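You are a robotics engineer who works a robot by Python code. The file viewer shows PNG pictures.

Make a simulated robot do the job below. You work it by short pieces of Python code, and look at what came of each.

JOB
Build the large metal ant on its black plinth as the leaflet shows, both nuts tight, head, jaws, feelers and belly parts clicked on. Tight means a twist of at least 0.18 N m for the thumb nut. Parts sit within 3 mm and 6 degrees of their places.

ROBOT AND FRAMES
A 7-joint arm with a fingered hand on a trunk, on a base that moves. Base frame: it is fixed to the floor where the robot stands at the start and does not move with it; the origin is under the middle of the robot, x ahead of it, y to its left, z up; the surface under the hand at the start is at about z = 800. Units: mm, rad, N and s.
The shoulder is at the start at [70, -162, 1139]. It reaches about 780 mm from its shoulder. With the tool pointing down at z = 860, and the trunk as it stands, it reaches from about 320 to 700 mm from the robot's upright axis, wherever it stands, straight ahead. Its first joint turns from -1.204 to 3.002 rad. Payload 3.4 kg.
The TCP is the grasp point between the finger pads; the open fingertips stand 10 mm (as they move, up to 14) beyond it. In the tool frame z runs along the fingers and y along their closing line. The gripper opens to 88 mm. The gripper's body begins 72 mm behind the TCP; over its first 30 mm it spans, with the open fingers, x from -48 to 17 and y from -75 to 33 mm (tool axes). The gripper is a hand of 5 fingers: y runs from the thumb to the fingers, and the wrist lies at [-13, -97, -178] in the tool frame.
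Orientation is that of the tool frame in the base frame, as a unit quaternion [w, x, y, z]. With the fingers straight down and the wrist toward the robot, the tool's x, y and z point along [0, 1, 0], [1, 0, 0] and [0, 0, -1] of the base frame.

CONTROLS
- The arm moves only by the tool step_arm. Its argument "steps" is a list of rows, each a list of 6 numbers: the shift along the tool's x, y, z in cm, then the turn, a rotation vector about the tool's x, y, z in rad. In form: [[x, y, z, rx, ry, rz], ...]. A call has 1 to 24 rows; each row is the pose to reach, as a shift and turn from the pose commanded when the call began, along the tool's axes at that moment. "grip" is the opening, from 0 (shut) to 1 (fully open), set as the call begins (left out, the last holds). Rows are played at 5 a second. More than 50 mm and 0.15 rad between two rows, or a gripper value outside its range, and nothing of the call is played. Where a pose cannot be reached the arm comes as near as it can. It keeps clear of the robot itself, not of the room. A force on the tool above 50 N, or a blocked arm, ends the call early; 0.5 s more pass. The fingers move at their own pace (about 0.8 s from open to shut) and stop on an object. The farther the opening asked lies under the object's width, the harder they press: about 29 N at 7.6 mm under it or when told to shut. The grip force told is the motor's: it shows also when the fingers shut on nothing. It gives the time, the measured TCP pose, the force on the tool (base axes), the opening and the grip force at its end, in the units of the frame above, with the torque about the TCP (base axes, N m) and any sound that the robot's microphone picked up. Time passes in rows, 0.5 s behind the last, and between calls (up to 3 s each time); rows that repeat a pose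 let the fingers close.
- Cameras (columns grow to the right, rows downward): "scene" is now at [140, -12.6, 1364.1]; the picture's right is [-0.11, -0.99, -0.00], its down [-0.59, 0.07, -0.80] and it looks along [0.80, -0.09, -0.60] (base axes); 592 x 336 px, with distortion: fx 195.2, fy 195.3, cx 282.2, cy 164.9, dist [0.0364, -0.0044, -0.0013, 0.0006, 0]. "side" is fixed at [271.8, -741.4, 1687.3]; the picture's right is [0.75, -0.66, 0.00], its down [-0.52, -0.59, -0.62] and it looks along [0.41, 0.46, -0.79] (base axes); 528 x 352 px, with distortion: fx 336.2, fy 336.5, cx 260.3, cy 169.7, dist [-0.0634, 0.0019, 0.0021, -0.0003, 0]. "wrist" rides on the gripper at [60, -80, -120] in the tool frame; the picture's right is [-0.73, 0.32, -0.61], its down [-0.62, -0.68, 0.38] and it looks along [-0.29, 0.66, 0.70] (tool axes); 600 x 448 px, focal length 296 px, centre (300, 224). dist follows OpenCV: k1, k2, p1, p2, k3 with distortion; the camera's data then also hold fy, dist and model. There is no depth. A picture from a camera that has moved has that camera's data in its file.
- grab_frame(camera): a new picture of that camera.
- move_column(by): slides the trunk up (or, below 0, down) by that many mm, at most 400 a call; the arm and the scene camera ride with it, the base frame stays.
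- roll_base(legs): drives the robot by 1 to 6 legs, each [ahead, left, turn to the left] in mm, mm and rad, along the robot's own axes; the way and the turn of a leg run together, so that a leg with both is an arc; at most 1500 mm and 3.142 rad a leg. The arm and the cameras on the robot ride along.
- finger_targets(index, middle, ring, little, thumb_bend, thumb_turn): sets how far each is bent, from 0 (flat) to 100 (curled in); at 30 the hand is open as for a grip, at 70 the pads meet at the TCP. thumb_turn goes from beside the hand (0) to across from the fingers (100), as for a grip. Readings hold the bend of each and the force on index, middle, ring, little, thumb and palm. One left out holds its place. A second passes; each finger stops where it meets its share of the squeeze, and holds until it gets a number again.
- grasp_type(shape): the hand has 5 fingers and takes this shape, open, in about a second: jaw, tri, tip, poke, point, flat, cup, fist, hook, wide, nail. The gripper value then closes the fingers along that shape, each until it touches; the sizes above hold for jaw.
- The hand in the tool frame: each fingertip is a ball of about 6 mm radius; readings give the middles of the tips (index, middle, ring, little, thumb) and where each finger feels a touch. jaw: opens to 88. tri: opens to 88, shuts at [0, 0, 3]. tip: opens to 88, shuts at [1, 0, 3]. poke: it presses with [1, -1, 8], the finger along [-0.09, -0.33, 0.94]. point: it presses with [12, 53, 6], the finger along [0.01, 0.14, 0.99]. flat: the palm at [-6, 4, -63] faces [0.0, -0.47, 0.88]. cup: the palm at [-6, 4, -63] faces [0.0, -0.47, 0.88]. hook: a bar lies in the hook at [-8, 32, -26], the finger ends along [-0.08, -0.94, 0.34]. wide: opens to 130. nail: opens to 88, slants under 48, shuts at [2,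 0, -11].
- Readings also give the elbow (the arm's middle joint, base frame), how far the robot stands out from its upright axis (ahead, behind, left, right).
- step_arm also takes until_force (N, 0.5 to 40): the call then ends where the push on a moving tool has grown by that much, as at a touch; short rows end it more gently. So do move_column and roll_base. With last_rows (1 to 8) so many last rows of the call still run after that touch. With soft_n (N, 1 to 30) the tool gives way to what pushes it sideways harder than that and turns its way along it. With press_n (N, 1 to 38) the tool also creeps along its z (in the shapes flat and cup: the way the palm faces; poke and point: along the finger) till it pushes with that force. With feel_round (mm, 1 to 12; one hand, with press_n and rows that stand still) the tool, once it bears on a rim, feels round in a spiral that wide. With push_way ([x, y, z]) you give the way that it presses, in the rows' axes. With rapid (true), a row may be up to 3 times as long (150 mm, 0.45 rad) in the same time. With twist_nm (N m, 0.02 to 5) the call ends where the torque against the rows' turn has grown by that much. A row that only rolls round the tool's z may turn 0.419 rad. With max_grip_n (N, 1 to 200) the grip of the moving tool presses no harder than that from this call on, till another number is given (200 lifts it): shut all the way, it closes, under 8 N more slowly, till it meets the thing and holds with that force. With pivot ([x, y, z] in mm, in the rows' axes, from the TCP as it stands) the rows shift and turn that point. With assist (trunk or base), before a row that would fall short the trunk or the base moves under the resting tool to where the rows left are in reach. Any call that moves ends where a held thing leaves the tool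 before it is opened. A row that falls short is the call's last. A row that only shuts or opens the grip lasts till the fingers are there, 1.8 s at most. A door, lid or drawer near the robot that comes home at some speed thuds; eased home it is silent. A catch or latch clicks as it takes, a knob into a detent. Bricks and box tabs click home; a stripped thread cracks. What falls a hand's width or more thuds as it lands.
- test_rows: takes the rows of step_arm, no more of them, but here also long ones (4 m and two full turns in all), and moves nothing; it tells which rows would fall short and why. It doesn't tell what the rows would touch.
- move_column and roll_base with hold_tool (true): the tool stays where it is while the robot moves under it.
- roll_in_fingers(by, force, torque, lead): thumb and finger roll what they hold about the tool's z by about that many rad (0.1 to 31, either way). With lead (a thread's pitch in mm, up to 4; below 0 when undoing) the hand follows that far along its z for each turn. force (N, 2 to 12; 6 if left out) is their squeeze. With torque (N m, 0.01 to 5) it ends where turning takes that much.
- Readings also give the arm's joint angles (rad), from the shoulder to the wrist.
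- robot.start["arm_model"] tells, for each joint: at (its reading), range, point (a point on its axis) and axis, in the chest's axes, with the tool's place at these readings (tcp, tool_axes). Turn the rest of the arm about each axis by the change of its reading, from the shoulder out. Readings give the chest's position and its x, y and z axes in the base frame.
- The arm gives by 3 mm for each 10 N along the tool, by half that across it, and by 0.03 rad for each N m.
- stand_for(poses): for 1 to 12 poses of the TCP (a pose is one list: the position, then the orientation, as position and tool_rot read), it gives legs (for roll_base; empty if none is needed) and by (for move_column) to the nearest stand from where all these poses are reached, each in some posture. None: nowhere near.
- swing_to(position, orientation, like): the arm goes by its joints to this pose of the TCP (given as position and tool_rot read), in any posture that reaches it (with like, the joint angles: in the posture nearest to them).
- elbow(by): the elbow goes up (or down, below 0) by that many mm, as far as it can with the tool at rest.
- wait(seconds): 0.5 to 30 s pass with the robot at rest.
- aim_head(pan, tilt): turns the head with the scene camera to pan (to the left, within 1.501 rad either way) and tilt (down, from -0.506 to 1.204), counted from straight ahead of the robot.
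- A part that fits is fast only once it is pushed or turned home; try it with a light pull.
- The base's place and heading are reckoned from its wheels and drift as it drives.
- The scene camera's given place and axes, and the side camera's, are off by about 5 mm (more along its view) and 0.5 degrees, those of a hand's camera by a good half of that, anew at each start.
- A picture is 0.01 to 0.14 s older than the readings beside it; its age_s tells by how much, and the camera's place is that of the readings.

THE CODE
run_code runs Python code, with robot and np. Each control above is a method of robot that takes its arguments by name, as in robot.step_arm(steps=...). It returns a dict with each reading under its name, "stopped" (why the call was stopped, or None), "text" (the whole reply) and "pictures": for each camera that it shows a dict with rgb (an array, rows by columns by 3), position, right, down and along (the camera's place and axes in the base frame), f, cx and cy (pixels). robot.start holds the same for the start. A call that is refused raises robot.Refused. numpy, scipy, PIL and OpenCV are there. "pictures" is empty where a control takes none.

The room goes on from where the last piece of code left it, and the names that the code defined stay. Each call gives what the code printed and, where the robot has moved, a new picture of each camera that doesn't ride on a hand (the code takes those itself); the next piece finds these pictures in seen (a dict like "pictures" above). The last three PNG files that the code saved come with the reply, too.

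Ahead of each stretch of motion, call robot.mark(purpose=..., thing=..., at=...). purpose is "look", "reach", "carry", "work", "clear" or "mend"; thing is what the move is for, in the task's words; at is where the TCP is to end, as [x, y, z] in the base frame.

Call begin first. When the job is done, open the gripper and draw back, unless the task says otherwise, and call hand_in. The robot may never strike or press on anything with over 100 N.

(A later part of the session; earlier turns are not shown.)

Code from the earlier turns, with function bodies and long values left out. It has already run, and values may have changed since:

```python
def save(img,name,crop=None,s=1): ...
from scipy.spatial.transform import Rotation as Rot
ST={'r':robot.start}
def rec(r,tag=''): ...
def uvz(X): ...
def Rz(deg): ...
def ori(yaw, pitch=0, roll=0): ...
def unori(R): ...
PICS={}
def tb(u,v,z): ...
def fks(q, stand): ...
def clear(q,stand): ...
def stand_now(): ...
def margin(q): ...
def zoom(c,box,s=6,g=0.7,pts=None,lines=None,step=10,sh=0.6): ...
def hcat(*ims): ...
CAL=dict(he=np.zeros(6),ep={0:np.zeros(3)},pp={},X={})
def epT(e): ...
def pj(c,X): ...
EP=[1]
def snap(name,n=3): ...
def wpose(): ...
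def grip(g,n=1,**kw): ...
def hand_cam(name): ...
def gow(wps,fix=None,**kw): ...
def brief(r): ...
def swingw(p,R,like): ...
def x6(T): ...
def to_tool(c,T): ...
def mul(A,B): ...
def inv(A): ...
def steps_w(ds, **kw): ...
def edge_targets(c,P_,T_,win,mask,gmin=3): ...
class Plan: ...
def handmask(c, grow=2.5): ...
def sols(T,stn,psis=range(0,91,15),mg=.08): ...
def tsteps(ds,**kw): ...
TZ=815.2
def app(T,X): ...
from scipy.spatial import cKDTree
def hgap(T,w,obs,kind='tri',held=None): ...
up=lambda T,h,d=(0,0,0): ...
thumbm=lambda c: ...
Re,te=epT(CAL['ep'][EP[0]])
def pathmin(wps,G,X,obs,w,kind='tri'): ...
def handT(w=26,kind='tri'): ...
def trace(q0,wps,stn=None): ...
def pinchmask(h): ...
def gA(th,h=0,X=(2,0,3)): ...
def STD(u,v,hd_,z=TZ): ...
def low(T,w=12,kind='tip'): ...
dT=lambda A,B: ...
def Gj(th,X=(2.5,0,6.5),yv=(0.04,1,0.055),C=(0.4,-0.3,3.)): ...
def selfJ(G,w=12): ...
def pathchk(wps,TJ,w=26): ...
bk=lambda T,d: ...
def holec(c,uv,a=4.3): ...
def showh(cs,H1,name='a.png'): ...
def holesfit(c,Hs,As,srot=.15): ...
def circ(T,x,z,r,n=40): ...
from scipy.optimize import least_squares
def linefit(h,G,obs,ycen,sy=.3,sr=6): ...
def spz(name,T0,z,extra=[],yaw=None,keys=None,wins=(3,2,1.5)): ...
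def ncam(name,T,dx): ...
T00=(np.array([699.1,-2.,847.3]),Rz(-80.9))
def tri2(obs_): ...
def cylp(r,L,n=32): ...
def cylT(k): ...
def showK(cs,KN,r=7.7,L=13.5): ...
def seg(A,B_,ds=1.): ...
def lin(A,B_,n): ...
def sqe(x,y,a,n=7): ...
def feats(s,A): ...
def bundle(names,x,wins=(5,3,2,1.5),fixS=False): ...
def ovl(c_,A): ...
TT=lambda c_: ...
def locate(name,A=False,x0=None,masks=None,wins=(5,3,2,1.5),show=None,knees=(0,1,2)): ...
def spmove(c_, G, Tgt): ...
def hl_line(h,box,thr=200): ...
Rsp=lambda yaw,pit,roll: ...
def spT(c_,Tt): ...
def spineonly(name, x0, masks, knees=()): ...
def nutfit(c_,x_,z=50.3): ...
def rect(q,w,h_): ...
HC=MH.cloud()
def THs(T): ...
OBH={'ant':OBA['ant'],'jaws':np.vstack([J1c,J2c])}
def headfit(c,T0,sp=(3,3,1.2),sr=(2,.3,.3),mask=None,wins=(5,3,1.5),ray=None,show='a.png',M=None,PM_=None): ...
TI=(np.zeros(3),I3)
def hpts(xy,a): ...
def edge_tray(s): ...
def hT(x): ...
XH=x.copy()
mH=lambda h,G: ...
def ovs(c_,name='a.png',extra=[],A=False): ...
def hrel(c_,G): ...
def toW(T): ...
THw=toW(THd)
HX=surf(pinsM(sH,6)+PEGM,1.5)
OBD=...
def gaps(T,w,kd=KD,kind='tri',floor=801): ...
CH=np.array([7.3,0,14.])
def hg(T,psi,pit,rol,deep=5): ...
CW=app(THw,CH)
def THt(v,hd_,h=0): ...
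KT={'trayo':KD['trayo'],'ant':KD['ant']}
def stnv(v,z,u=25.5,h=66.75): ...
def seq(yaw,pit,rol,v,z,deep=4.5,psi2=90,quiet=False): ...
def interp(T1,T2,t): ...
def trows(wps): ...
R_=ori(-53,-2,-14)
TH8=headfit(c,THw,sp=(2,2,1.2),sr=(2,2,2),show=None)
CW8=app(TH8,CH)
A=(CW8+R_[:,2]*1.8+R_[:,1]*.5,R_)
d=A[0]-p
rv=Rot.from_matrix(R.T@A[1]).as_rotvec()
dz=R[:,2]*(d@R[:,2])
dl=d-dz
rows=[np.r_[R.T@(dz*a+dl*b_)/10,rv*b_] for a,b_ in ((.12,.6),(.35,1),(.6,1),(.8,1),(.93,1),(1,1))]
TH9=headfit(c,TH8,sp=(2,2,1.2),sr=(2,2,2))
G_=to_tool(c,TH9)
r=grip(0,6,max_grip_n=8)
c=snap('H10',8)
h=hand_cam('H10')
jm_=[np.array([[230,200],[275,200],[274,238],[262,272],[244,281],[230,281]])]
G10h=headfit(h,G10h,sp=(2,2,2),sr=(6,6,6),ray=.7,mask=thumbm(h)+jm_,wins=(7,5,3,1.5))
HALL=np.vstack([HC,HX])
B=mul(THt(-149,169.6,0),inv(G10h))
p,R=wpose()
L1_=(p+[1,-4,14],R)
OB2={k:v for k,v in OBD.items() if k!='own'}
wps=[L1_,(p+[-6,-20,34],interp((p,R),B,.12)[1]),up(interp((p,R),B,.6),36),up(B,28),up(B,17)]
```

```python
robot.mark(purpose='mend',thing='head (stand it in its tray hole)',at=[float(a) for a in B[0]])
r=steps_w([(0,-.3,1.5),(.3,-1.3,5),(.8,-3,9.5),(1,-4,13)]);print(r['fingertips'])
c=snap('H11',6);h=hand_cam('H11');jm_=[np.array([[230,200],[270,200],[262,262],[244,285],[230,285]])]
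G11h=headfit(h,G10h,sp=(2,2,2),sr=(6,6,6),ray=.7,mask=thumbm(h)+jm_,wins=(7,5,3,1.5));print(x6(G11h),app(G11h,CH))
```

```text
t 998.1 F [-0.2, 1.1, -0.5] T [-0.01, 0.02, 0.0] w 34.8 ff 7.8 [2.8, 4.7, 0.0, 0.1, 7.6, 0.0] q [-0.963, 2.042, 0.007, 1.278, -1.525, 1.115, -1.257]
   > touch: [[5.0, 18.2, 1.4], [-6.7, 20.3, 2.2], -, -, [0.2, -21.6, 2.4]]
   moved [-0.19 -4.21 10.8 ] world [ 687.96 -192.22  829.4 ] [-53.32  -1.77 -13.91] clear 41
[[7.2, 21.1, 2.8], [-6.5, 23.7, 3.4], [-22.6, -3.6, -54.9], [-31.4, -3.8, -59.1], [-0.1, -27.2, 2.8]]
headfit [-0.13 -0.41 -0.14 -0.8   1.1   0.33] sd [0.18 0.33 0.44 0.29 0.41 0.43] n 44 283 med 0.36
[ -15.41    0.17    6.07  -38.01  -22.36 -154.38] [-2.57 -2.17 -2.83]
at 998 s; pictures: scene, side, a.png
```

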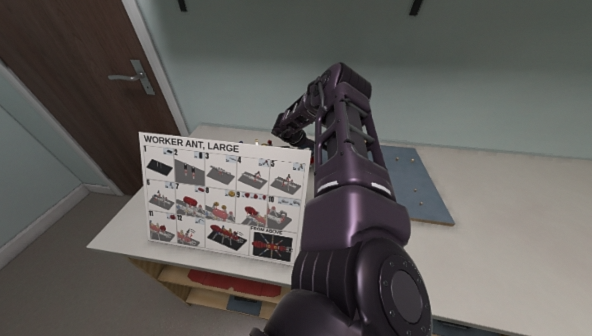

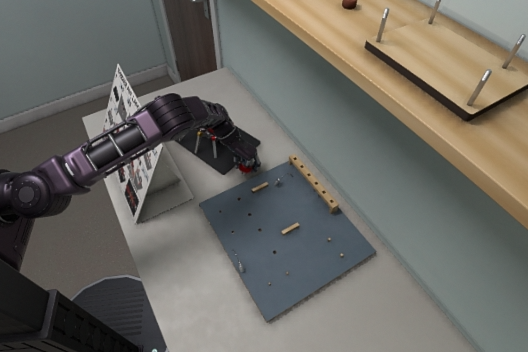

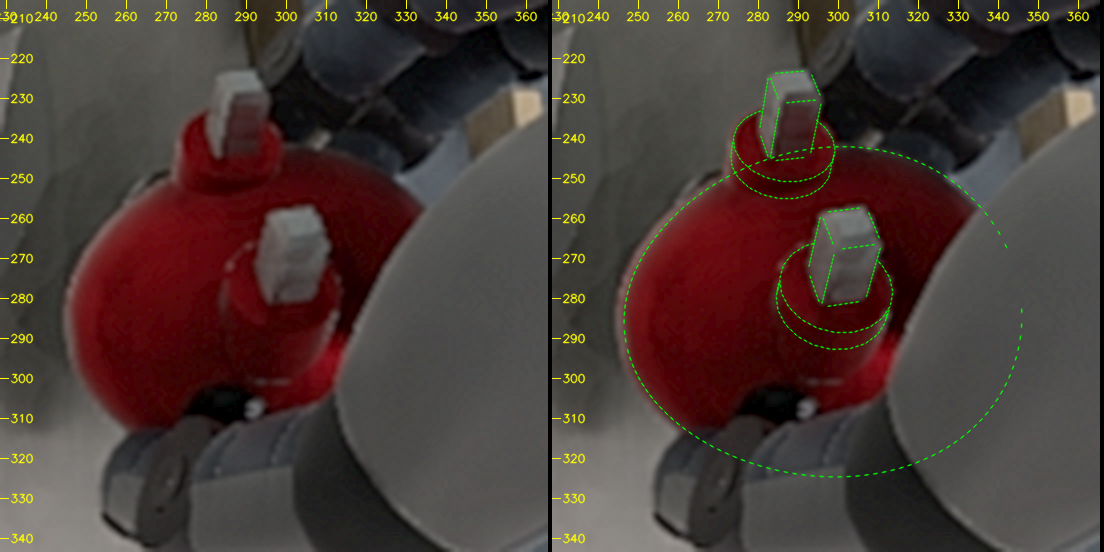

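```python
B=mul(THt(-149,169.6,0),inv(G11h));p,R=wpose()
wps=[(p+[-6,-14,22],interp((p,R),B,.1)[1]),up(interp((p,R),B,.6),30),up(B,26),(*up(B,17),8)]
print(pathmin(wps,G11h,HALL,OB2,42))
r=gow(wps,v=16,w=.09,fix=0);print(r['fingertips'])
c=snap('H12',8);h=hand_cam('H12')
G12h=headfit(h,G11h,sp=(2,2,2),sr=(6,6,6),ray=.5,mask=thumbm(h),wins=(7,5,3,1.5));print(x6(G12h),app(G12h,CH));save(c['rgb'],'b.png')
```

```text
{'ant': (np.float64(36.7), np.float64(33.7)), 'jaws': (np.float64(25.3), np.float64(25.9)), 'plinth': (np.float64(19.5), np.float64(24.6)), 'tray': (np.float64(14.9), np.float64(7.4)), 'trayo': (np.float64(26.9), np.float64(23.6))}
t 1004.8 F [-1.7, -0.4, -1.2] T [-0.02, -0.01, 0.01] w 34.3 ff 8.2 [2.3, 4.8, 0.0, 0.1, 7.4, 0.0] q [0.068, 1.801, -1.566, 1.145, -2.293, -1.229, -1.735]
   > touch: [[4.0, 17.4, 2.6], [-9.0, 20.0, 1.8], -, -, [0.7, -21.6, 2.3]]
   world [ 597.88 -261.11  847.3 ] [44.63  7.12 32.95] err [-1.29 -0.23  1.41] psi 4 clear 133
[[6.2, 19.7, 3.7], [-8.6, 24.1, 3.0], [-22.6, -3.6, -54.9], [-31.4, -3.8, -59.1], [-1.0, -25.7, 3.2]]
headfit [-0.53  0.12 -0.42 -0.54 -1.35 -0.67] sd [0.14 0.27 0.34 0.29 0.34 0.37] n 62 283 med 0.33
[ -15.74    0.17    5.96  -36.86  -21.38 -155.49] [-3.1  -2.05 -3.25]
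at 1005 s; pictures: scene, side, a.png, b.png
```

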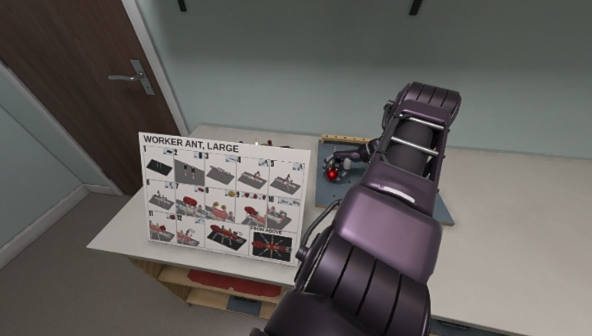

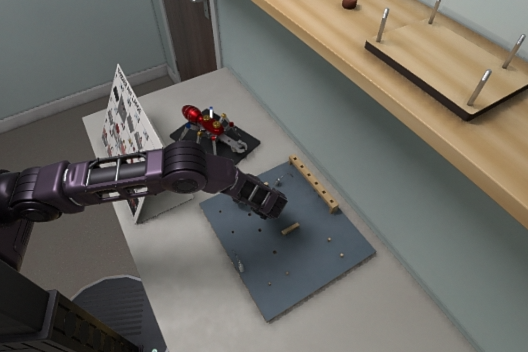

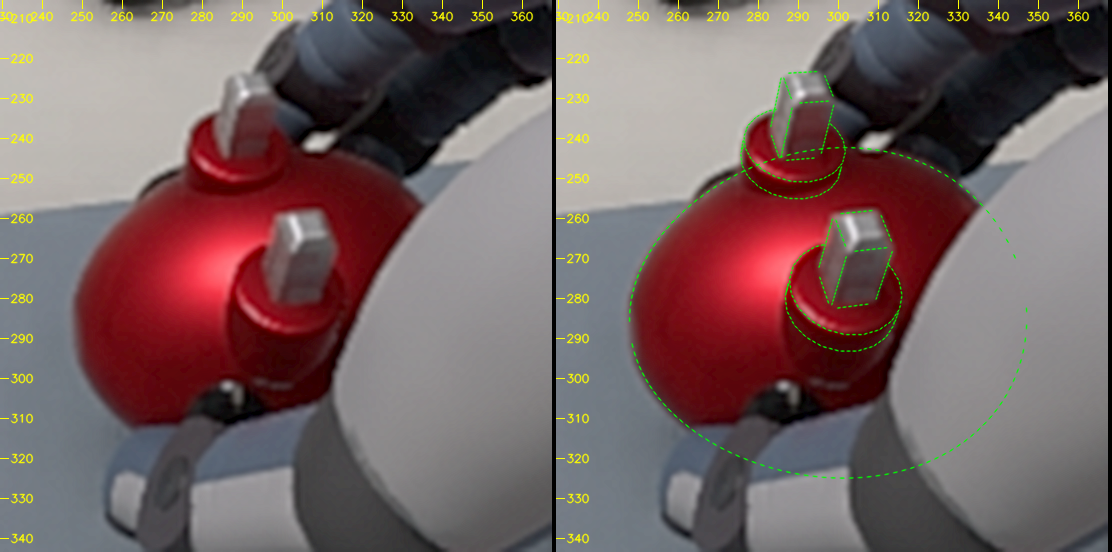

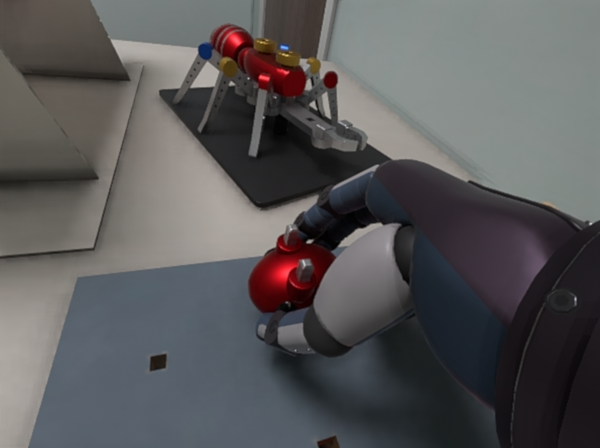

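```python
def trayloc(name,js,masks=[],x0=None,wins=(5,3,1.5),er_=(-90,60),show=None):
    x=np.zeros(6) if x0 is None else np.array(x0,float)
    A_=tb(640,XH[14],TZ);dd=Rz(-10.7+XH[15])[:,0];F_=[hpts(XH[2*j:2*j+2],XH[12 if j<4 else 13]) for j in js]+[lin(A_+dd*er_[0],A_+dd*er_[1],40)];P_=np.vstack([f[0] for f in F_]);T_=np.vstack([f[1] for f in F_])
    for win in wins:
        c_=ncam(name,TI,x);ok,tg,nn=edge_targets(c_,P_,T_,win,handmask(c_)+masks,2)
        raw=lambda y:(((pj(ncam(name,TI,y),P_)-tg)*nn).sum(1))[ok]
        def res(y): r_=raw(y)/.3;return np.r_[np.sign(r_)*np.sqrt(np.log1p(r_**2/1.5)*1.5)*.4,y/[2,2,2,.1,.1,.1]]
        sol=least_squares(res,x,x_scale='jac',max_nfev=10);x=sol.x
    print('trayloc',x.round(2),'sd',np.sqrt(np.diag(np.linalg.pinv(sol.jac.T@sol.jac)))[:3].round(2),'n',ok.sum(),'med %.2f'%np.median(np.abs(raw(x))));c_=ncam(name,TI,x);c_['dx']=x
    if show: save(zoom(c_,(0,150,450,448),2.5,lines=[(np.array([i,j]),(0,255,0)) for i,j in zip(pj(c_,P_-T_*.4),pj(c_,P_+T_*.4))],step=50),show)
    return c_
c_=trayloc('H12',[1,4],mH(h,G12h),show='a.png')
def rayshift(h,G,cen,lam): d=app(G,cen)-h['position'];return (G[0]+d/np.linalg.norm(d)*lam,G[1])
Gh=rayshift(h,G12h,CH,.8);Tt=THt(-149,169.6)
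E_=mul(inv(Tt),mul(TT(c_),Gh));print(x6(E_).round(2),'tip',(app(E_,(7.4,0,-10))-[7.4,0,0]).round(2))
```

```text
trayloc [ 0.8   1.05  0.29 -0.01  0.02 -0.09] sd [0.11 0.15 0.3 ] n 63 med 0.20
[ 0.18 -0.89 17.95 -0.53 -1.7  -0.5 ] tip [ 0.48 -1.05  8.17]
at 1005 s; pictures: a.png
```

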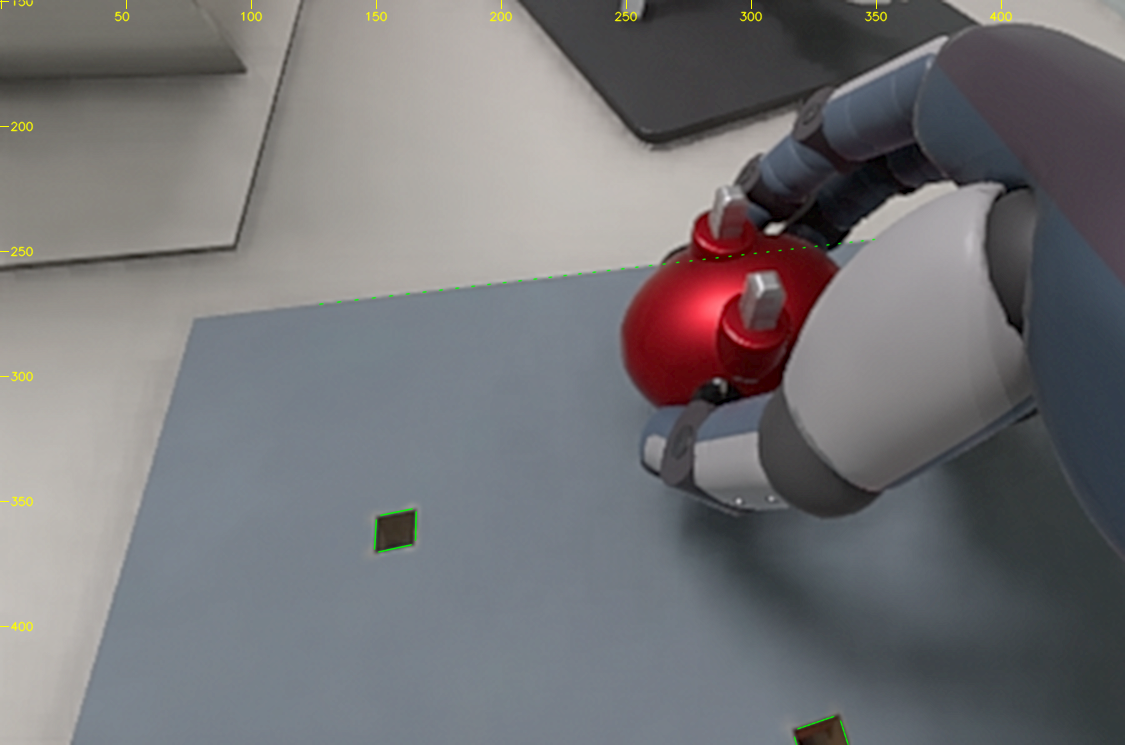

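```python
W=spmove(c_,Gh,THt(-149,169.6,2.5));p,R=wpose();d=W[0]-p;print(d)
rv=Rot.from_matrix(R.T@W[1]).as_rotvec();dz=np.array([0,0,d[2]]);dl=d-dz;L=-d[2]
rows=[np.r_[R.T@(dz*z/L+dl*b_)/10,rv*b_] for z,b_ in ((1.5,.7),(4,1),(6.5,1),(8,1),(9.5,1),(11,1),(13,1),(L,1))]
r=rec(robot.step_arm(steps=[[float(a) for a in x_] for x_ in rows],until_force=3.3));brief(r);print(wpose()[0]-p,r['fingertips'])
c=snap('H13',8);h=hand_cam('H13');G13h=headfit(h,Gh,sp=(2,2,2),sr=(6,6,6),ray=.3,mask=thumbm(h),wins=(5,3,1.5));c_=trayloc('H13',[1,4],mH(h,G13h))
E_=mul(inv(Tt),mul(TT(c_),G13h));print(x6(E_).round(2),'tip',(app(E_,(7.4,0,-10))-[7.4,0,0]).round(2))
```

```text
[ -0.41  -0.79 -15.77]
t 1006.9 F [-0.2, 0.0, -0.3] T [0.0, -0.01, -0.02] w 34.3 ff 8.3 [2.3, 4.8, 0.1, 0.0, 7.5, 0.0] q [0.072, 1.763, -1.574, 1.122, -2.278, -1.213, -1.784]
   > touch: [[5.0, 16.6, 2.0], [-7.8, 19.6, 2.8], -, -, [0.2, -22.6, 2.4]]
[  2.41  -0.24 -17.4 ] [[6.2, 19.7, 3.7], [-8.6, 24.1, 3.0], [-22.6, -3.6, -54.9], [-31.4, -3.8, -59.1], [-1.0, -25.7, 3.2]]
headfit [ 0.14  0.11 -0.   -0.03  0.03 -0.29] sd [0.13 0.2  0.24 0.28 0.35 0.35] n 64 286 med 0.32
trayloc [-1.27  0.87  1.06 -0.    0.03 -0.11] sd [0.08 0.14 0.21] n 73 med 0.22
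[-0.63 -0.79  1.7  -0.07 -0.03 -0.62] tip [-0.62 -0.91 -8.3 ]
at 1007 s; pictures: scene, side, a.png
```

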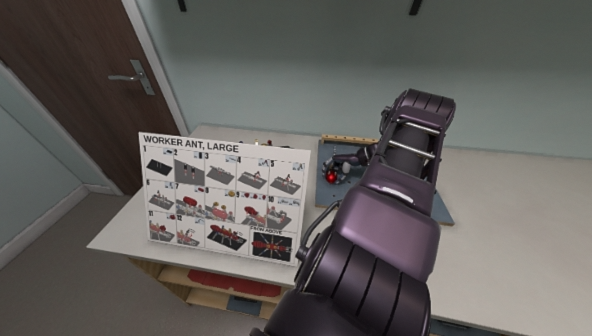

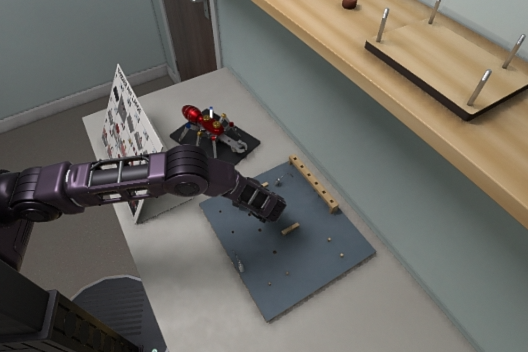

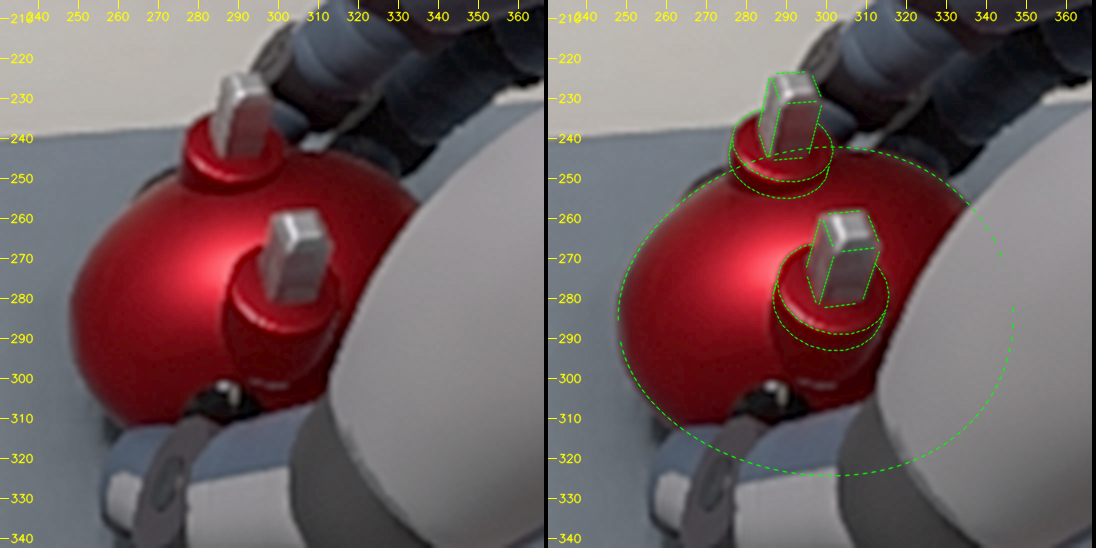

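```python
A2=hg(Tt,90,1,4,deep=4.5);p,R=wpose();G2_=mul(inv(A2),Tt);E2=mul(THs(T00),inv(G2_))
a_=bk((p,R),44);b_=up(A2,50)
wps=[a_,up(interp(a_,b_,.3),12),up(interp(a_,b_,.7),6),b_,up(A2,38)]
OB3={**OB2,'head':app(Tt,HALL)};OB3.pop('tray')
print(pathmin(wps+[A2],None,None,OB3,58),gaps(A2,56,KT,floor=TZ),unori(A2[1]),unori(E2[1]))
trows([a_]+[interp(a_,b_,t) for t in (.2,.4,.6,.8,1)]+[A2,up(A2,30)]+[up(interp(A2,E2,t),50) for t in (.2,.4,.6,.8,1)]+[E2])
s=stand_now()
for T in (up(A2,38),A2)+tuple(up(interp(A2,E2,t),50) for t in (.25,.5,.75))+(E2,): print([(ps,round(margin(q),2),round(clear(q,s))) for ps,q in sols(T,s,range(0,91,15),mg=.0) if q[1]>1 and q[4]<0 and q[0]<1.2])
print(hgap(E2,41,OBH,held=app(G2_,HC)),hgap(E2,55,OBH))
```

```text
{'ant': (99, 99), 'jaws': (np.float64(94.7), 99), 'plinth': (np.float64(68.3), 99), 'trayo': (np.float64(14.3), 99), 'head': (np.float64(2.1), 99)} {'trayo': (42.3, 'index'), 'ant': (102.6, 'cam'), 'floor': (2.2, 'thumb')} [-100.4    1.     4. ] [9.1 1.  4. ]
every row is in reach
fingertips at the last pose, as now bent (base frame): [[723.0, -78.0, 858.0], [729.0, -93.0, 857.0], [702.0, -114.0, 914.0], [703.0, -123.0, 918.0], [678.0, -92.0, 857.0]]
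[(0, 0.22, 44), (15, 0.36, 46), (30, 0.21, 48), (45, 0.0, 50)]
[(0, 0.28, 30), (15, 0.43, 34), (30, 0.24, 39), (45, 0.04, 45)]
[(0, 0.12, 38), (15, 0.27, 39), (30, 0.33, 37), (45, 0.12, 34)]
[(0, 0.08, 33), (15, 0.23, 34), (30, 0.4, 34), (45, 0.31, 32), (60, 0.12, 27)]
[(0, 0.08, 45), (15, 0.23, 47), (30, 0.39, 47), (45, 0.56, 43), (60, 0.41, 37), (75, 0.23, 32), (90, 0.07, 27)]
[(0, 0.18, 46), (15, 0.25, 48), (30, 0.49, 46), (45, 0.59, 44), (60, 0.66, 42), (90, 0.46, 40)]
{'ant': (13.2, 'index', 9.0), 'jaws': (18.4, 'middle', 9.0)} {'ant': (10.0, 'index'), 'jaws': (21.2, 'middle')}
at 1007 s; pictures: scene, side
```

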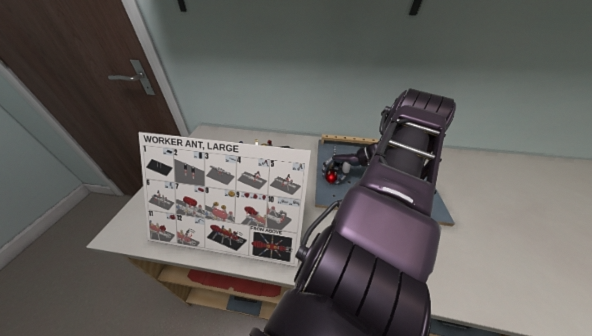

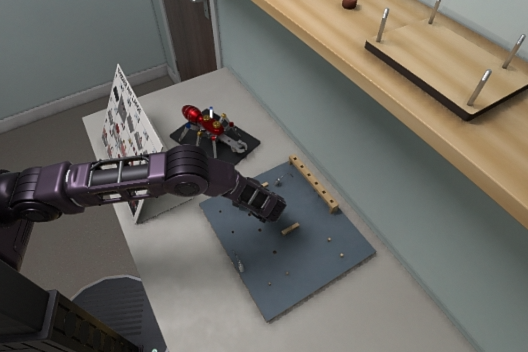

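```python
robot.mark(purpose='mend',thing='head (regrip)',at=[float(a) for a in A2[0]])
r=tsteps([(0,0,0),(0,0,-.3),(0,0,-1.5)],grip=0.7)
r=gow(wps,v=25,w=.13,fix=0);print(r['fingertips'])
c=snap('H14',8);TH14=headfit(c,Tt,sp=(2,2,1.2),sr=(4,2,2),wins=(7,5,3,1.5));print(x6(mul(inv(Tt),TH14)).round(2));save(c['rgb'],'b.png')
```

```text
t 1008.7 F [0.0, 1.6, 1.2] T [-0.04, 0.01, 0.0] w 61.4 ff 0.1 [0.0, 0.1, 0.0, 0.0, 0.1, 0.0] q [0.07, 1.766, -1.578, 1.124, -2.276, -1.218, -1.784]
   moved [-1.38 -0.74  1.9 ] world [ 598.9  -262.09  831.8 ] [45.33  7.9  31.47] clear 130
t 1014.4 F [-0.1, -0.6, 1.3] T [-0.02, -0.01, 0.0] w 61.4 ff 0.0 [0.1, 0.1, 0.0, 0.1, 0.0, 0.0] q [-0.787, 2.557, -0.974, 1.972, 1.176, -0.14, -3.016]
   > out of reach, approached as far as the arm can: row 7 (row 7: joint 2, 7 at its end (1 is at the shoulder); short by 1.0 mm and 0.07 rad)
   world [ 602.19 -269.61  879.5 ] [-72.18  -3.85   9.6 ] err [ 1.83 -4.52 13.72] psi -22 clear 20
[[6.4, 36.1, 3.0], [-8.1, 37.2, 3.5], [-20.7, -5.7, -46.4], [-30.6, -6.3, -52.3], [0.5, -38.2, 3.1]]
headfit [-0.7  -0.27 -0.78 -1.52 -1.22 -0.  ] sd [0.13 0.33 0.7  0.34 0.43 0.45] n 89 252 med 0.34
[ 0.94  0.58 -0.93 -1.52 -1.22 -0.  ]
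at 1014 s; pictures: scene, side, a.png, b.png
```

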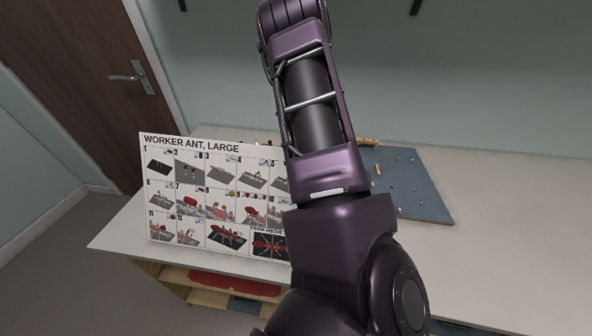

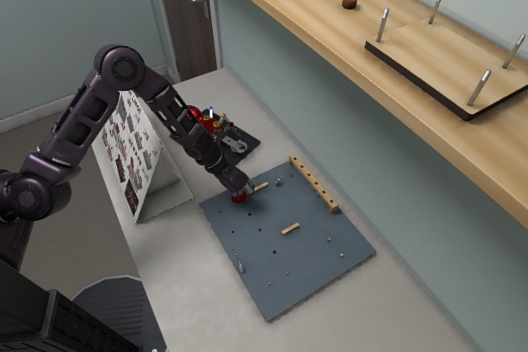

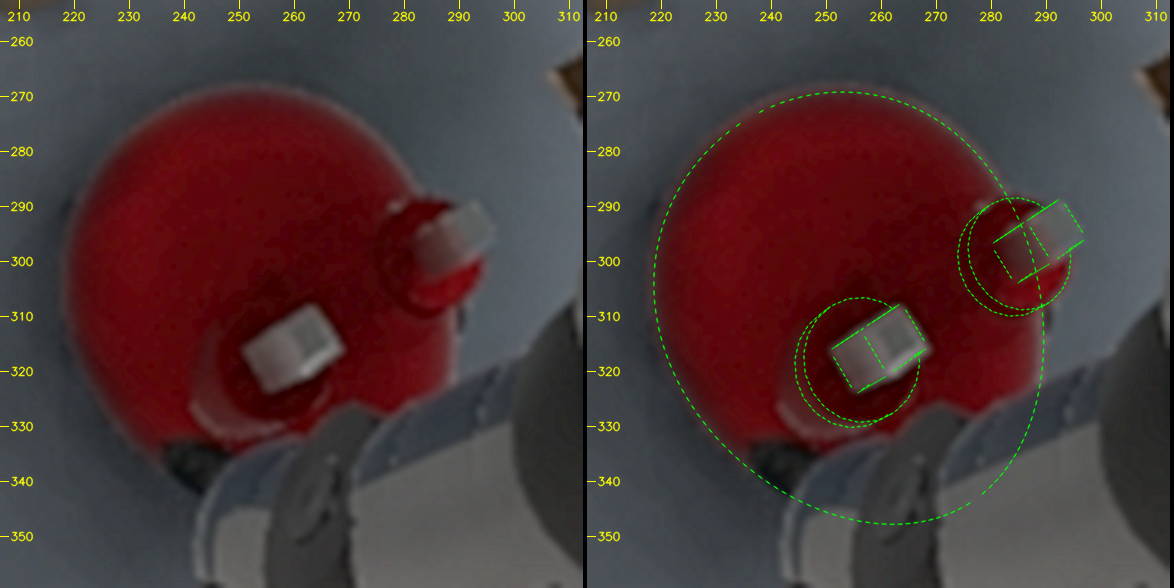

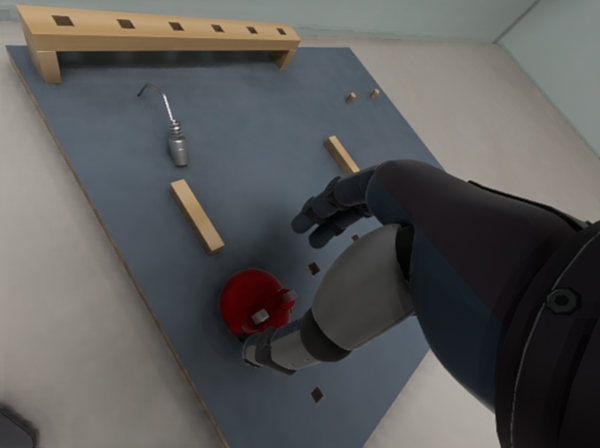

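```python
s=stand_now();q0=np.array(ST['r']['joint angles'])
def jsim(q0,q1,obs,w=62,kind='tri',n=41,s=None):
    s=stand_now() if s is None else s;S,lab=handT(w,kind);tr={k:cKDTree(O) for k,O in obs.items()};m={};P_=[];cl=[]
    for t in np.linspace(0,1,n):
        q=q0+(q1-q0)*t;o,T,R,_=fks(q,s);Tw=(Re@T+te,Re@R);X=app(Tw,S[:,:3]);P_.append(Tw[0]);cl.append(clear(q,s))
        for k,t_ in tr.items(): m[k]=min(m.get(k,999),round(float((t_.query(X)[0]-S[:,3]).min()),1))
        m['floor']=min(m.get('floor',999),round(float((X[:,2]-S[:,3]).min()-TZ),1))
    return m,round(min(cl)),np.array([uvz(a) for a in P_[::8]]).round()
Re,te=epT(CAL['ep'][EP[0]])
for hgt in (45,60,80):
    T=up(A2,hgt)
    for ps,q in sols(T,s,(5,15,25),mg=.05):
        if q[1]>1 and q[0]<1.2 and q[4]<0: m,cl,P_=jsim(q0,q,OB3);print(hgt,ps,q.round(2),m,cl,P_.tolist())
a=seen['side']['rgb'];save(hcat(zoom({'rgb':a},(70,40,230,240),3),zoom({'rgb':PICS[[k for k in PICS if PICS[k]['rgb'].shape[0]==352][-1]]['rgb']},(70,40,230,240),3)),'a.png')
```

```text
45 5 [-0.65  2.31 -0.67  1.67 -1.08  0.88 -0.51] {'ant': 102.7, 'jaws': 110.5, 'plinth': 59.7, 'trayo': 31.0, 'head': -5.0, 'floor': 1.4} 20 [[637.0, -156.0, 883.0], [629.0, -99.0, 861.0], [605.0, -71.0, 848.0], [586.0, -77.0, 844.0], [595.0, -110.0, 850.0], [639.0, -149.0, 873.0]]
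45 15 [-0.54  2.21 -0.63  1.67 -1.23  1.01 -0.44] {'ant': 103.0, 'jaws': 113.3, 'plinth': 54.7, 'trayo': 32.0, 'head': -5.8, 'floor': -2.1} 20 [[637.0, -156.0, 883.0], [623.0, -91.0, 857.0], [591.0, -61.0, 846.0], [569.0, -71.0, 843.0], [583.0, -108.0, 849.0], [639.0, -149.0, 873.0]]
45 25 [-0.42  2.12 -0.6   1.67 -1.36  1.14 -0.39] {'ant': 104.4, 'jaws': 115.3, 'plinth': 52.0, 'trayo': 33.1, 'head': -6.2, 'floor': -3.5} 20 [[637.0, -156.0, 883.0], [617.0, -85.0, 855.0], [577.0, -52.0, 846.0], [553.0, -65.0, 844.0], [572.0, -107.0, 849.0], [639.0, -149.0, 873.0]]
60 5 [-0.61  2.33 -0.7   1.68 -1.06  0.9  -0.54] {'ant': 104.7, 'jaws': 110.0, 'plinth': 59.9, 'trayo': 32.4, 'head': -3.0, 'floor': 9.5} 20 [[637.0, -156.0, 883.0], [630.0, -98.0, 864.0], [606.0, -69.0, 855.0], [588.0, -76.0, 853.0], [596.0, -109.0, 862.0], [639.0, -149.0, 888.0]]
60 15 [-0.49  2.24 -0.66  1.68 -1.21  1.02 -0.46] {'ant': 104.6, 'jaws': 112.8, 'plinth': 54.4, 'trayo': 33.0, 'head': -5.1, 'floor': 5.7} 20 [[637.0, -156.0, 883.0], [624.0, -91.0, 861.0], [592.0, -59.0, 852.0], [571.0, -69.0, 852.0], [584.0, -107.0, 860.0], [639.0, -149.0, 888.0]]
60 25 [-0.37  2.15 -0.63  1.68 -1.33  1.16 -0.42] {'ant': 105.6, 'jaws': 115.1, 'plinth': 51.4, 'trayo': 33.9, 'head': -6.0, 'floor': 4.0} 20 [[637.0, -156.0, 883.0], [617.0, -84.0, 858.0], [579.0, -51.0, 852.0], [555.0, -63.0, 853.0], [573.0, -106.0, 860.0], [639.0, -149.0, 888.0]]
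80 5 [-0.55  2.37 -0.73  1.69 -1.03  0.92 -0.58] {'ant': 105.4, 'jaws': 109.3, 'plinth': 60.6, 'trayo': 34.2, 'head': -0.3, 'floor': 18.9} 20 [[637.0, -156.0, 883.0], [631.0, -97.0, 868.0], [607.0, -67.0, 863.0], [590.0, -74.0, 865.0], [597.0, -107.0, 877.0], [639.0, -149.0, 908.0]]
80 15 [-0.44  2.28 -0.69  1.69 -1.18  1.04 -0.5 ] {'ant': 104.5, 'jaws': 112.0, 'plinth': 54.3, 'trayo': 34.5, 'head': -2.6, 'floor': 15.1} 20 [[637.0, -156.0, 883.0], [625.0, -89.0, 865.0], [594.0, -57.0, 861.0], [573.0, -66.0, 864.0], [586.0, -105.0, 876.0], [639.0, -149.0, 908.0]]
80 25 [-0.32  2.19 -0.66  1.69 -1.31  1.18 -0.45] {'ant': 105.1, 'jaws': 114.2, 'plinth': 51.0, 'trayo': 35.0, 'head': -4.6, 'floor': 12.9} 20 [[637.0, -156.0, 883.0], [619.0, -82.0, 863.0], [580.0, -48.0, 860.0], [557.0, -60.0, 865.0], [575.0, -103.0, 876.0], [639.0, -149.0, 908.0]]
at 1014 s; pictures: a.png
```

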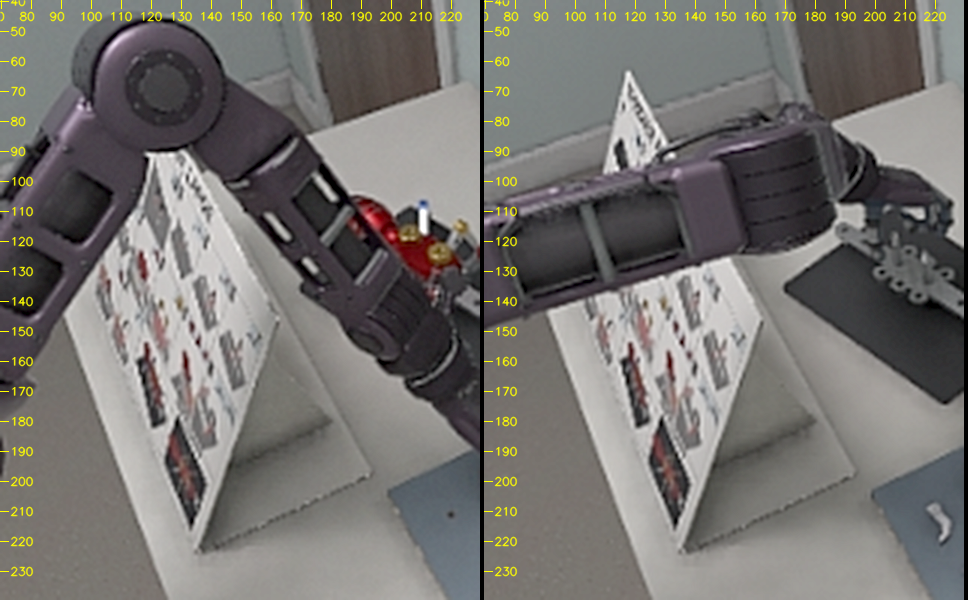

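```python
OB4={**OB3,'leaf':np.array([tb(u,v,z) for u in np.arange(480,575,5) for v in np.arange(-62,60,5) for z in np.arange(801,801+(575-u)*2.8,8)])}
res_=[]
for yaw in (-70,-80,-90,-100):
  for pit in (-15,-5,5):
    for rol in (4,12,20):
      for hgt in (65,90):
        T=(A2[0]+[0,0,hgt],ori(yaw,pit,rol))
        for ps,q in sols(T,s,(-10,0,10),mg=.08):
            if q[1]>1 and q[0]<1.2 and q[4]<0 and q[5]>.15:
                m,cl,P_=jsim(q0,q,OB4,n=17);res_.append((min(m['head'],m['floor'],m['leaf']),yaw,pit,rol,hgt,ps,q.round(2),m['head'],m['floor'],m['leaf'],cl,round(margin(q),2),P_.tolist()))
res_.sort(key=lambda a:-a[0])
for a in res_[:14]: print(a[1:])
```

```text
(-70, -15, 12, 90, 0, array([-0.33,  2.45, -1.08,  1.94, -1.2 ,  0.25, -0.89]), 17.8, 53.9, 38.3, 20, 0.12, [[637.0, -156.0, 883.0], [632.0, -118.0, 896.0], [639.0, -149.0, 918.0]])
(-70, -15, 4, 90, 0, array([-0.37,  2.44, -1.03,  1.84, -0.85,  0.4 , -1.31]), 14.4, 51.7, 38.3, 20, 0.13, [[637.0, -156.0, 883.0], [633.0, -107.0, 894.0], [639.0, -149.0, 918.0]])
(-70, -15, 20, 90, 0, array([-0.3 ,  2.45, -1.12,  2.03, -2.09,  0.19,  0.05]), 12.0, 53.9, 38.3, 20, 0.12, [[637.0, -156.0, 883.0], [621.0, -128.0, 894.0], [639.0, -149.0, 918.0]])
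(-70, -15, 4, 65, -10, array([-0.56,  2.45, -1.02,  1.83, -0.54,  0.26, -1.53]), 11.8, 47.2, 38.3, 20, 0.12, [[637.0, -156.0, 883.0], [641.0, -123.0, 884.0], [639.0, -149.0, 893.0]])
(-80, -15, 12, 90, 0, array([-0.36,  2.45, -1.04,  1.92, -1.11,  0.34, -0.8 ]), 10.7, 51.6, 38.3, 20, 0.11, [[637.0, -156.0, 883.0], [628.0, -111.0, 893.0], [639.0, -149.0, 918.0]])
(-80, -15, 4, 90, 0, array([-0.39,  2.43, -1.  ,  1.81, -0.8 ,  0.48, -1.18]), 9.7, 48.9, 38.3, 20, 0.13, [[637.0, -156.0, 883.0], [632.0, -100.0, 892.0], [639.0, -149.0, 918.0]])
(-100, -15, 4, 90, 0, array([-0.44,  2.42, -0.95,  1.73, -0.67,  0.65, -0.96]), 9.7, 43.5, 38.3, 20, 0.15, [[637.0, -156.0, 883.0], [632.0, -89.0, 888.0], [639.0, -149.0, 918.0]])
(-70, -15, 20, 90, 10, array([-0.14,  2.39, -1.12,  2.03, -1.92,  0.34, -0.21]), 8.8, 51.1, 38.3, 20, 0.18, [[637.0, -156.0, 883.0], [609.0, -120.0, 893.0], [639.0, -149.0, 918.0]])
(-90, -15, 4, 90, 0, array([-0.42,  2.43, -0.98,  1.77, -0.74,  0.57, -1.07]), 8.7, 46.1, 38.3, 20, 0.14, [[637.0, -156.0, 883.0], [631.0, -94.0, 890.0], [639.0, -149.0, 918.0]])
(-70, -15, 12, 90, 10, array([-0.17,  2.39, -1.07,  1.94, -1.41,  0.4 , -0.77]), 8.6, 51.0, 38.3, 20, 0.18, [[637.0, -156.0, 883.0], [618.0, -107.0, 895.0], [639.0, -149.0, 918.0]])
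(-70, -15, 4, 90, 10, array([-0.22,  2.37, -1.01,  1.84, -1.11,  0.52, -1.12]), 8.3, 47.9, 38.3, 20, 0.2, [[637.0, -156.0, 883.0], [621.0, -95.0, 893.0], [639.0, -149.0, 918.0]])
(-80, -15, 20, 90, 0, array([-0.34,  2.46, -1.06,  2.02, -1.75,  0.26, -0.1 ]), 8.0, 50.5, 38.3, 20, 0.11, [[637.0, -156.0, 883.0], [618.0, -120.0, 891.0], [639.0, -149.0, 918.0]])
(-100, -15, 4, 90, 10, array([-0.3 ,  2.35, -0.92,  1.73, -0.89,  0.75, -0.8 ]), 7.3, 40.1, 38.3, 20, 0.22, [[637.0, -156.0, 883.0], [621.0, -77.0, 887.0], [639.0, -149.0, 918.0]])
(-90, -15, 4, 90, 10, array([-0.28,  2.36, -0.95,  1.77, -0.97,  0.68, -0.9 ]), 7.1, 42.4, 38.3, 20, 0.21, [[637.0, -156.0, 883.0], [619.0, -83.0, 889.0], [639.0, -149.0, 918.0]])
at 1014 s; pictures: none, as the robot has not moved
```

```python
a=res_[0];T=(A2[0]+[0,0,a[4]],ori(a[1],a[2],a[3]))
robot.mark(purpose='mend',thing='head (unwind the wrist for the regrip)',at=[float(v) for v in T[0]])
r=swingw(T[0],T[1],a[6]);print('clear',clear(np.array(r['joint angles']),stand_now()))
p,R=wpose();trows([interp((p,R),up(A2,38),t) for t in (.25,.5,.75,1)]+[A2]);Plan().go([up(A2,38),A2])
```

```text
t 1017.5 F [-0.2, 0.4, -0.3] T [0.01, 0.03, 0.02] w 61.4 ff 0.0 [0.0, 0.0, 0.1, 0.0, 0.0, 0.0] q [-0.323, 2.47, -1.103, 1.969, -1.246, 0.222, -0.859]
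   world [ 599.69 -265.57  917.8 ] [-69.79 -15.1   12.12] psi -1
clear 66.71453299052767
every row is in reach
fingertips at the last pose, as now bent (base frame): [[590.0, -310.0, 826.0], [575.0, -308.0, 824.0], [568.0, -262.0, 872.0], [558.0, -258.0, 877.0], [598.0, -236.0, 824.0]]
go       ok clr  29 mg 0.10 |q6| 0.24 [-0.9   2.33 -0.62  1.61 -0.96  0.73 -0.52] psi -5 clr 29 [ 639. -149.  828.] [-100.    1.    4.]
at 1018 s; pictures: scene, side
```

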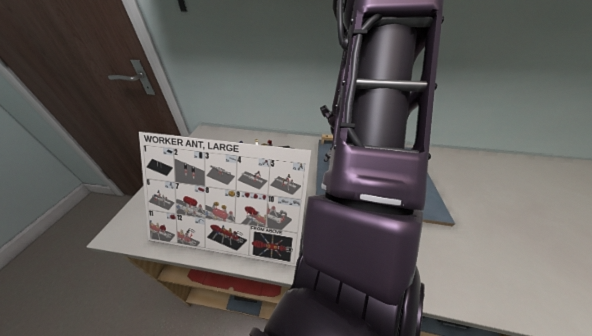

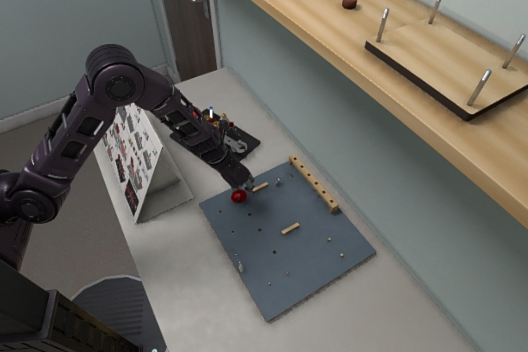

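```python
robot.mark(purpose='reach',thing='head',at=[float(a) for a in A2[0]])
r=gow([up(A2,52),(*up(A2,36),12)],v=25,w=.11,fix=0,grip=0.66)
c=snap('H15',8);TH15=headfit(c,Tt,sp=(2,2,1.2),sr=(4,2,2),wins=(7,5,3,1.5));print(x6(mul(inv(Tt),TH15)).round(2));save(c['rgb'],'b.png')
```

```text
t 1019.6 F [-0.6, -0.3, 0.2] T [0.02, -0.01, -0.01] w 58.0 ff 0.1 [0.1, 0.0, 0.0, 0.1, 0.0, 0.0] q [-0.693, 2.337, -0.693, 1.695, -1.045, 0.815, -0.51]
   world [ 599.59 -265.57  863.1 ] [-100.41    0.75    3.88] err [-0.67 -0.42 -0.68] psi 1 clear 41
headfit [-0.75  0.29 -2.22 -1.14 -0.62 -0.62] sd [0.21 0.31 0.54 0.39 0.47 0.42] n 109 212 med 0.26
[ 0.94 -0.16 -2.29 -1.14 -0.62 -0.62]
at 1020 s; pictures: scene, side, a.png, b.png
```

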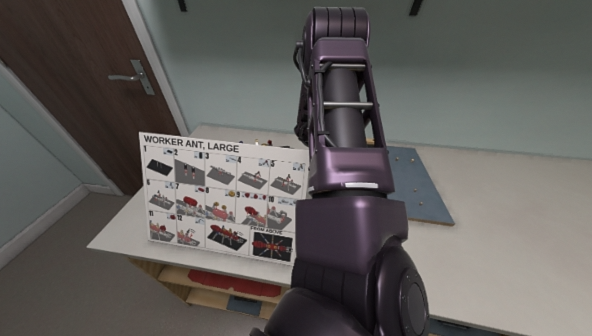

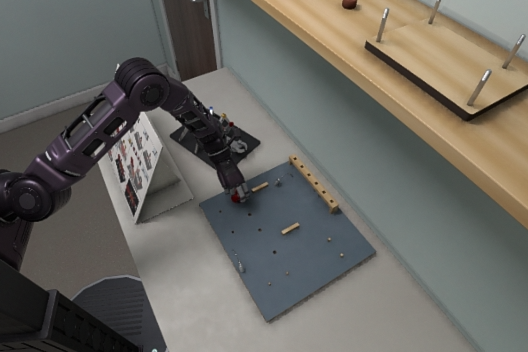

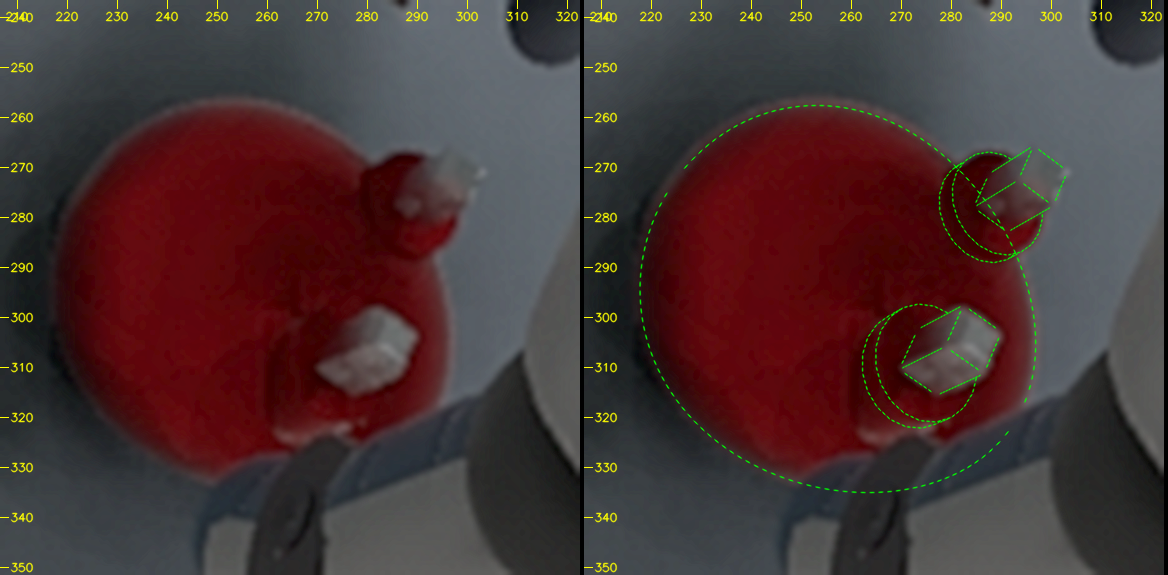

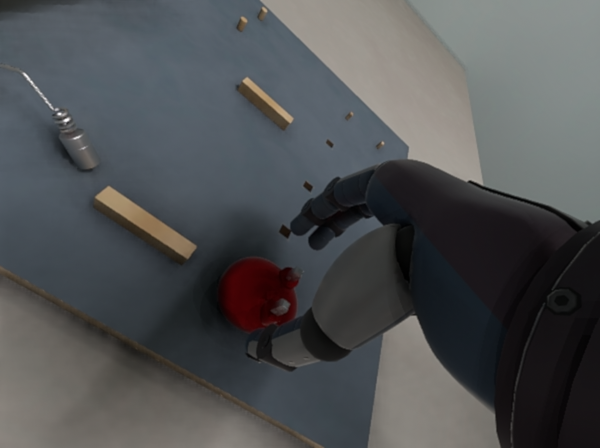

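```python
c_=trayloc('H15',[1,2,3],mH(c,TH15),er_=(-20,120))
Th=headfit(c_,Tt,sp=(2,2,.2),sr=(4,.5,.5),show=None);print(x6(mul(inv(Tt),Th)).round(2))
yw=x6(Th)[3];Th=(app(Th,CH)-Rz(yw)@CH,Rz(yw));At=hg(Th,90,1,4,deep=4.7);At=(At[0]+At[1][:,1]*.6,At[1]);W=spT(c_,At);p,R=wpose();d=W[0]-p;print(d)
rv=Rot.from_matrix(R.T@W[1]).as_rotvec();dz=np.array([0,0,d[2]]);dl=d-dz
rows=[np.r_[R.T@(dz*a+dl*b_)/10,rv*b_] for a,b_ in ((.15,.6),(.45,1),(.72,1),(.9,1),(1,1))]
r=rec(robot.step_arm(steps=[[float(a) for a in x_] for x_ in rows],grip=0.6));brief(r);print(wpose()[0]-p,r['fingertips'])
c=snap('H16',8);c_=trayloc('H16',[2,3],mH(c,Tt),er_=(-20,120));Th2=headfit(c_,Th,sp=(1,1,.2),sr=(1,.5,.5));G16=mul(inv(TT(c_)),Th2);print(x6(G16),app(G16,CH),x6(mul(inv(Tt),Th2)).round(2))
```

```text
trayloc [ 0.32  0.1   1.73 -0.03  0.01 -0.02] sd [0.22 0.09 0.35] n 124 med 0.13
headfit [-0.22  0.5  -0.11 -1.17 -0.45 -0.37] sd [0.13 0.15 0.19 0.38 0.32 0.32] n 109 209 med 0.33
[ 0.42 -0.4  -0.16 -1.17 -0.45 -0.37]
[  0.01   0.26 -37.35]
t 1020.9 F [0.0, -0.5, 0.2] T [-0.01, 0.02, 0.02] w 52.1 ff 0.1 [0.1, 0.0, 0.0, 0.1, 0.0, 0.1] q [-0.843, 2.279, -0.59, 1.63, -1.065, 0.801, -0.443]
[  0.27   1.31 -36.8 ] [[7.2, 31.5, 2.4], [-8.2, 32.1, 2.9], [-20.7, -5.7, -46.4], [-30.6, -6.3, -52.3], [0.3, -33.4, 3.2]]
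trayloc [ 0.7  -0.82  0.34 -0.01  0.    0.01] sd [0.26 0.11 0.37] n 98 med 0.16
headfit [ 1.3  -0.02  0.09 -0.06  0.19  0.14] sd [0.13 0.17 0.18 0.58 0.39 0.44] n 85 79 med 0.40
[  7.15  -0.91  11.52 179.93   3.57 178.48] [ 0.73 -0.53 -2.9 ] [-1.02 -0.48  0.01 -1.23  0.19  0.14]
at 1021 s; pictures: scene, side, a.png
```

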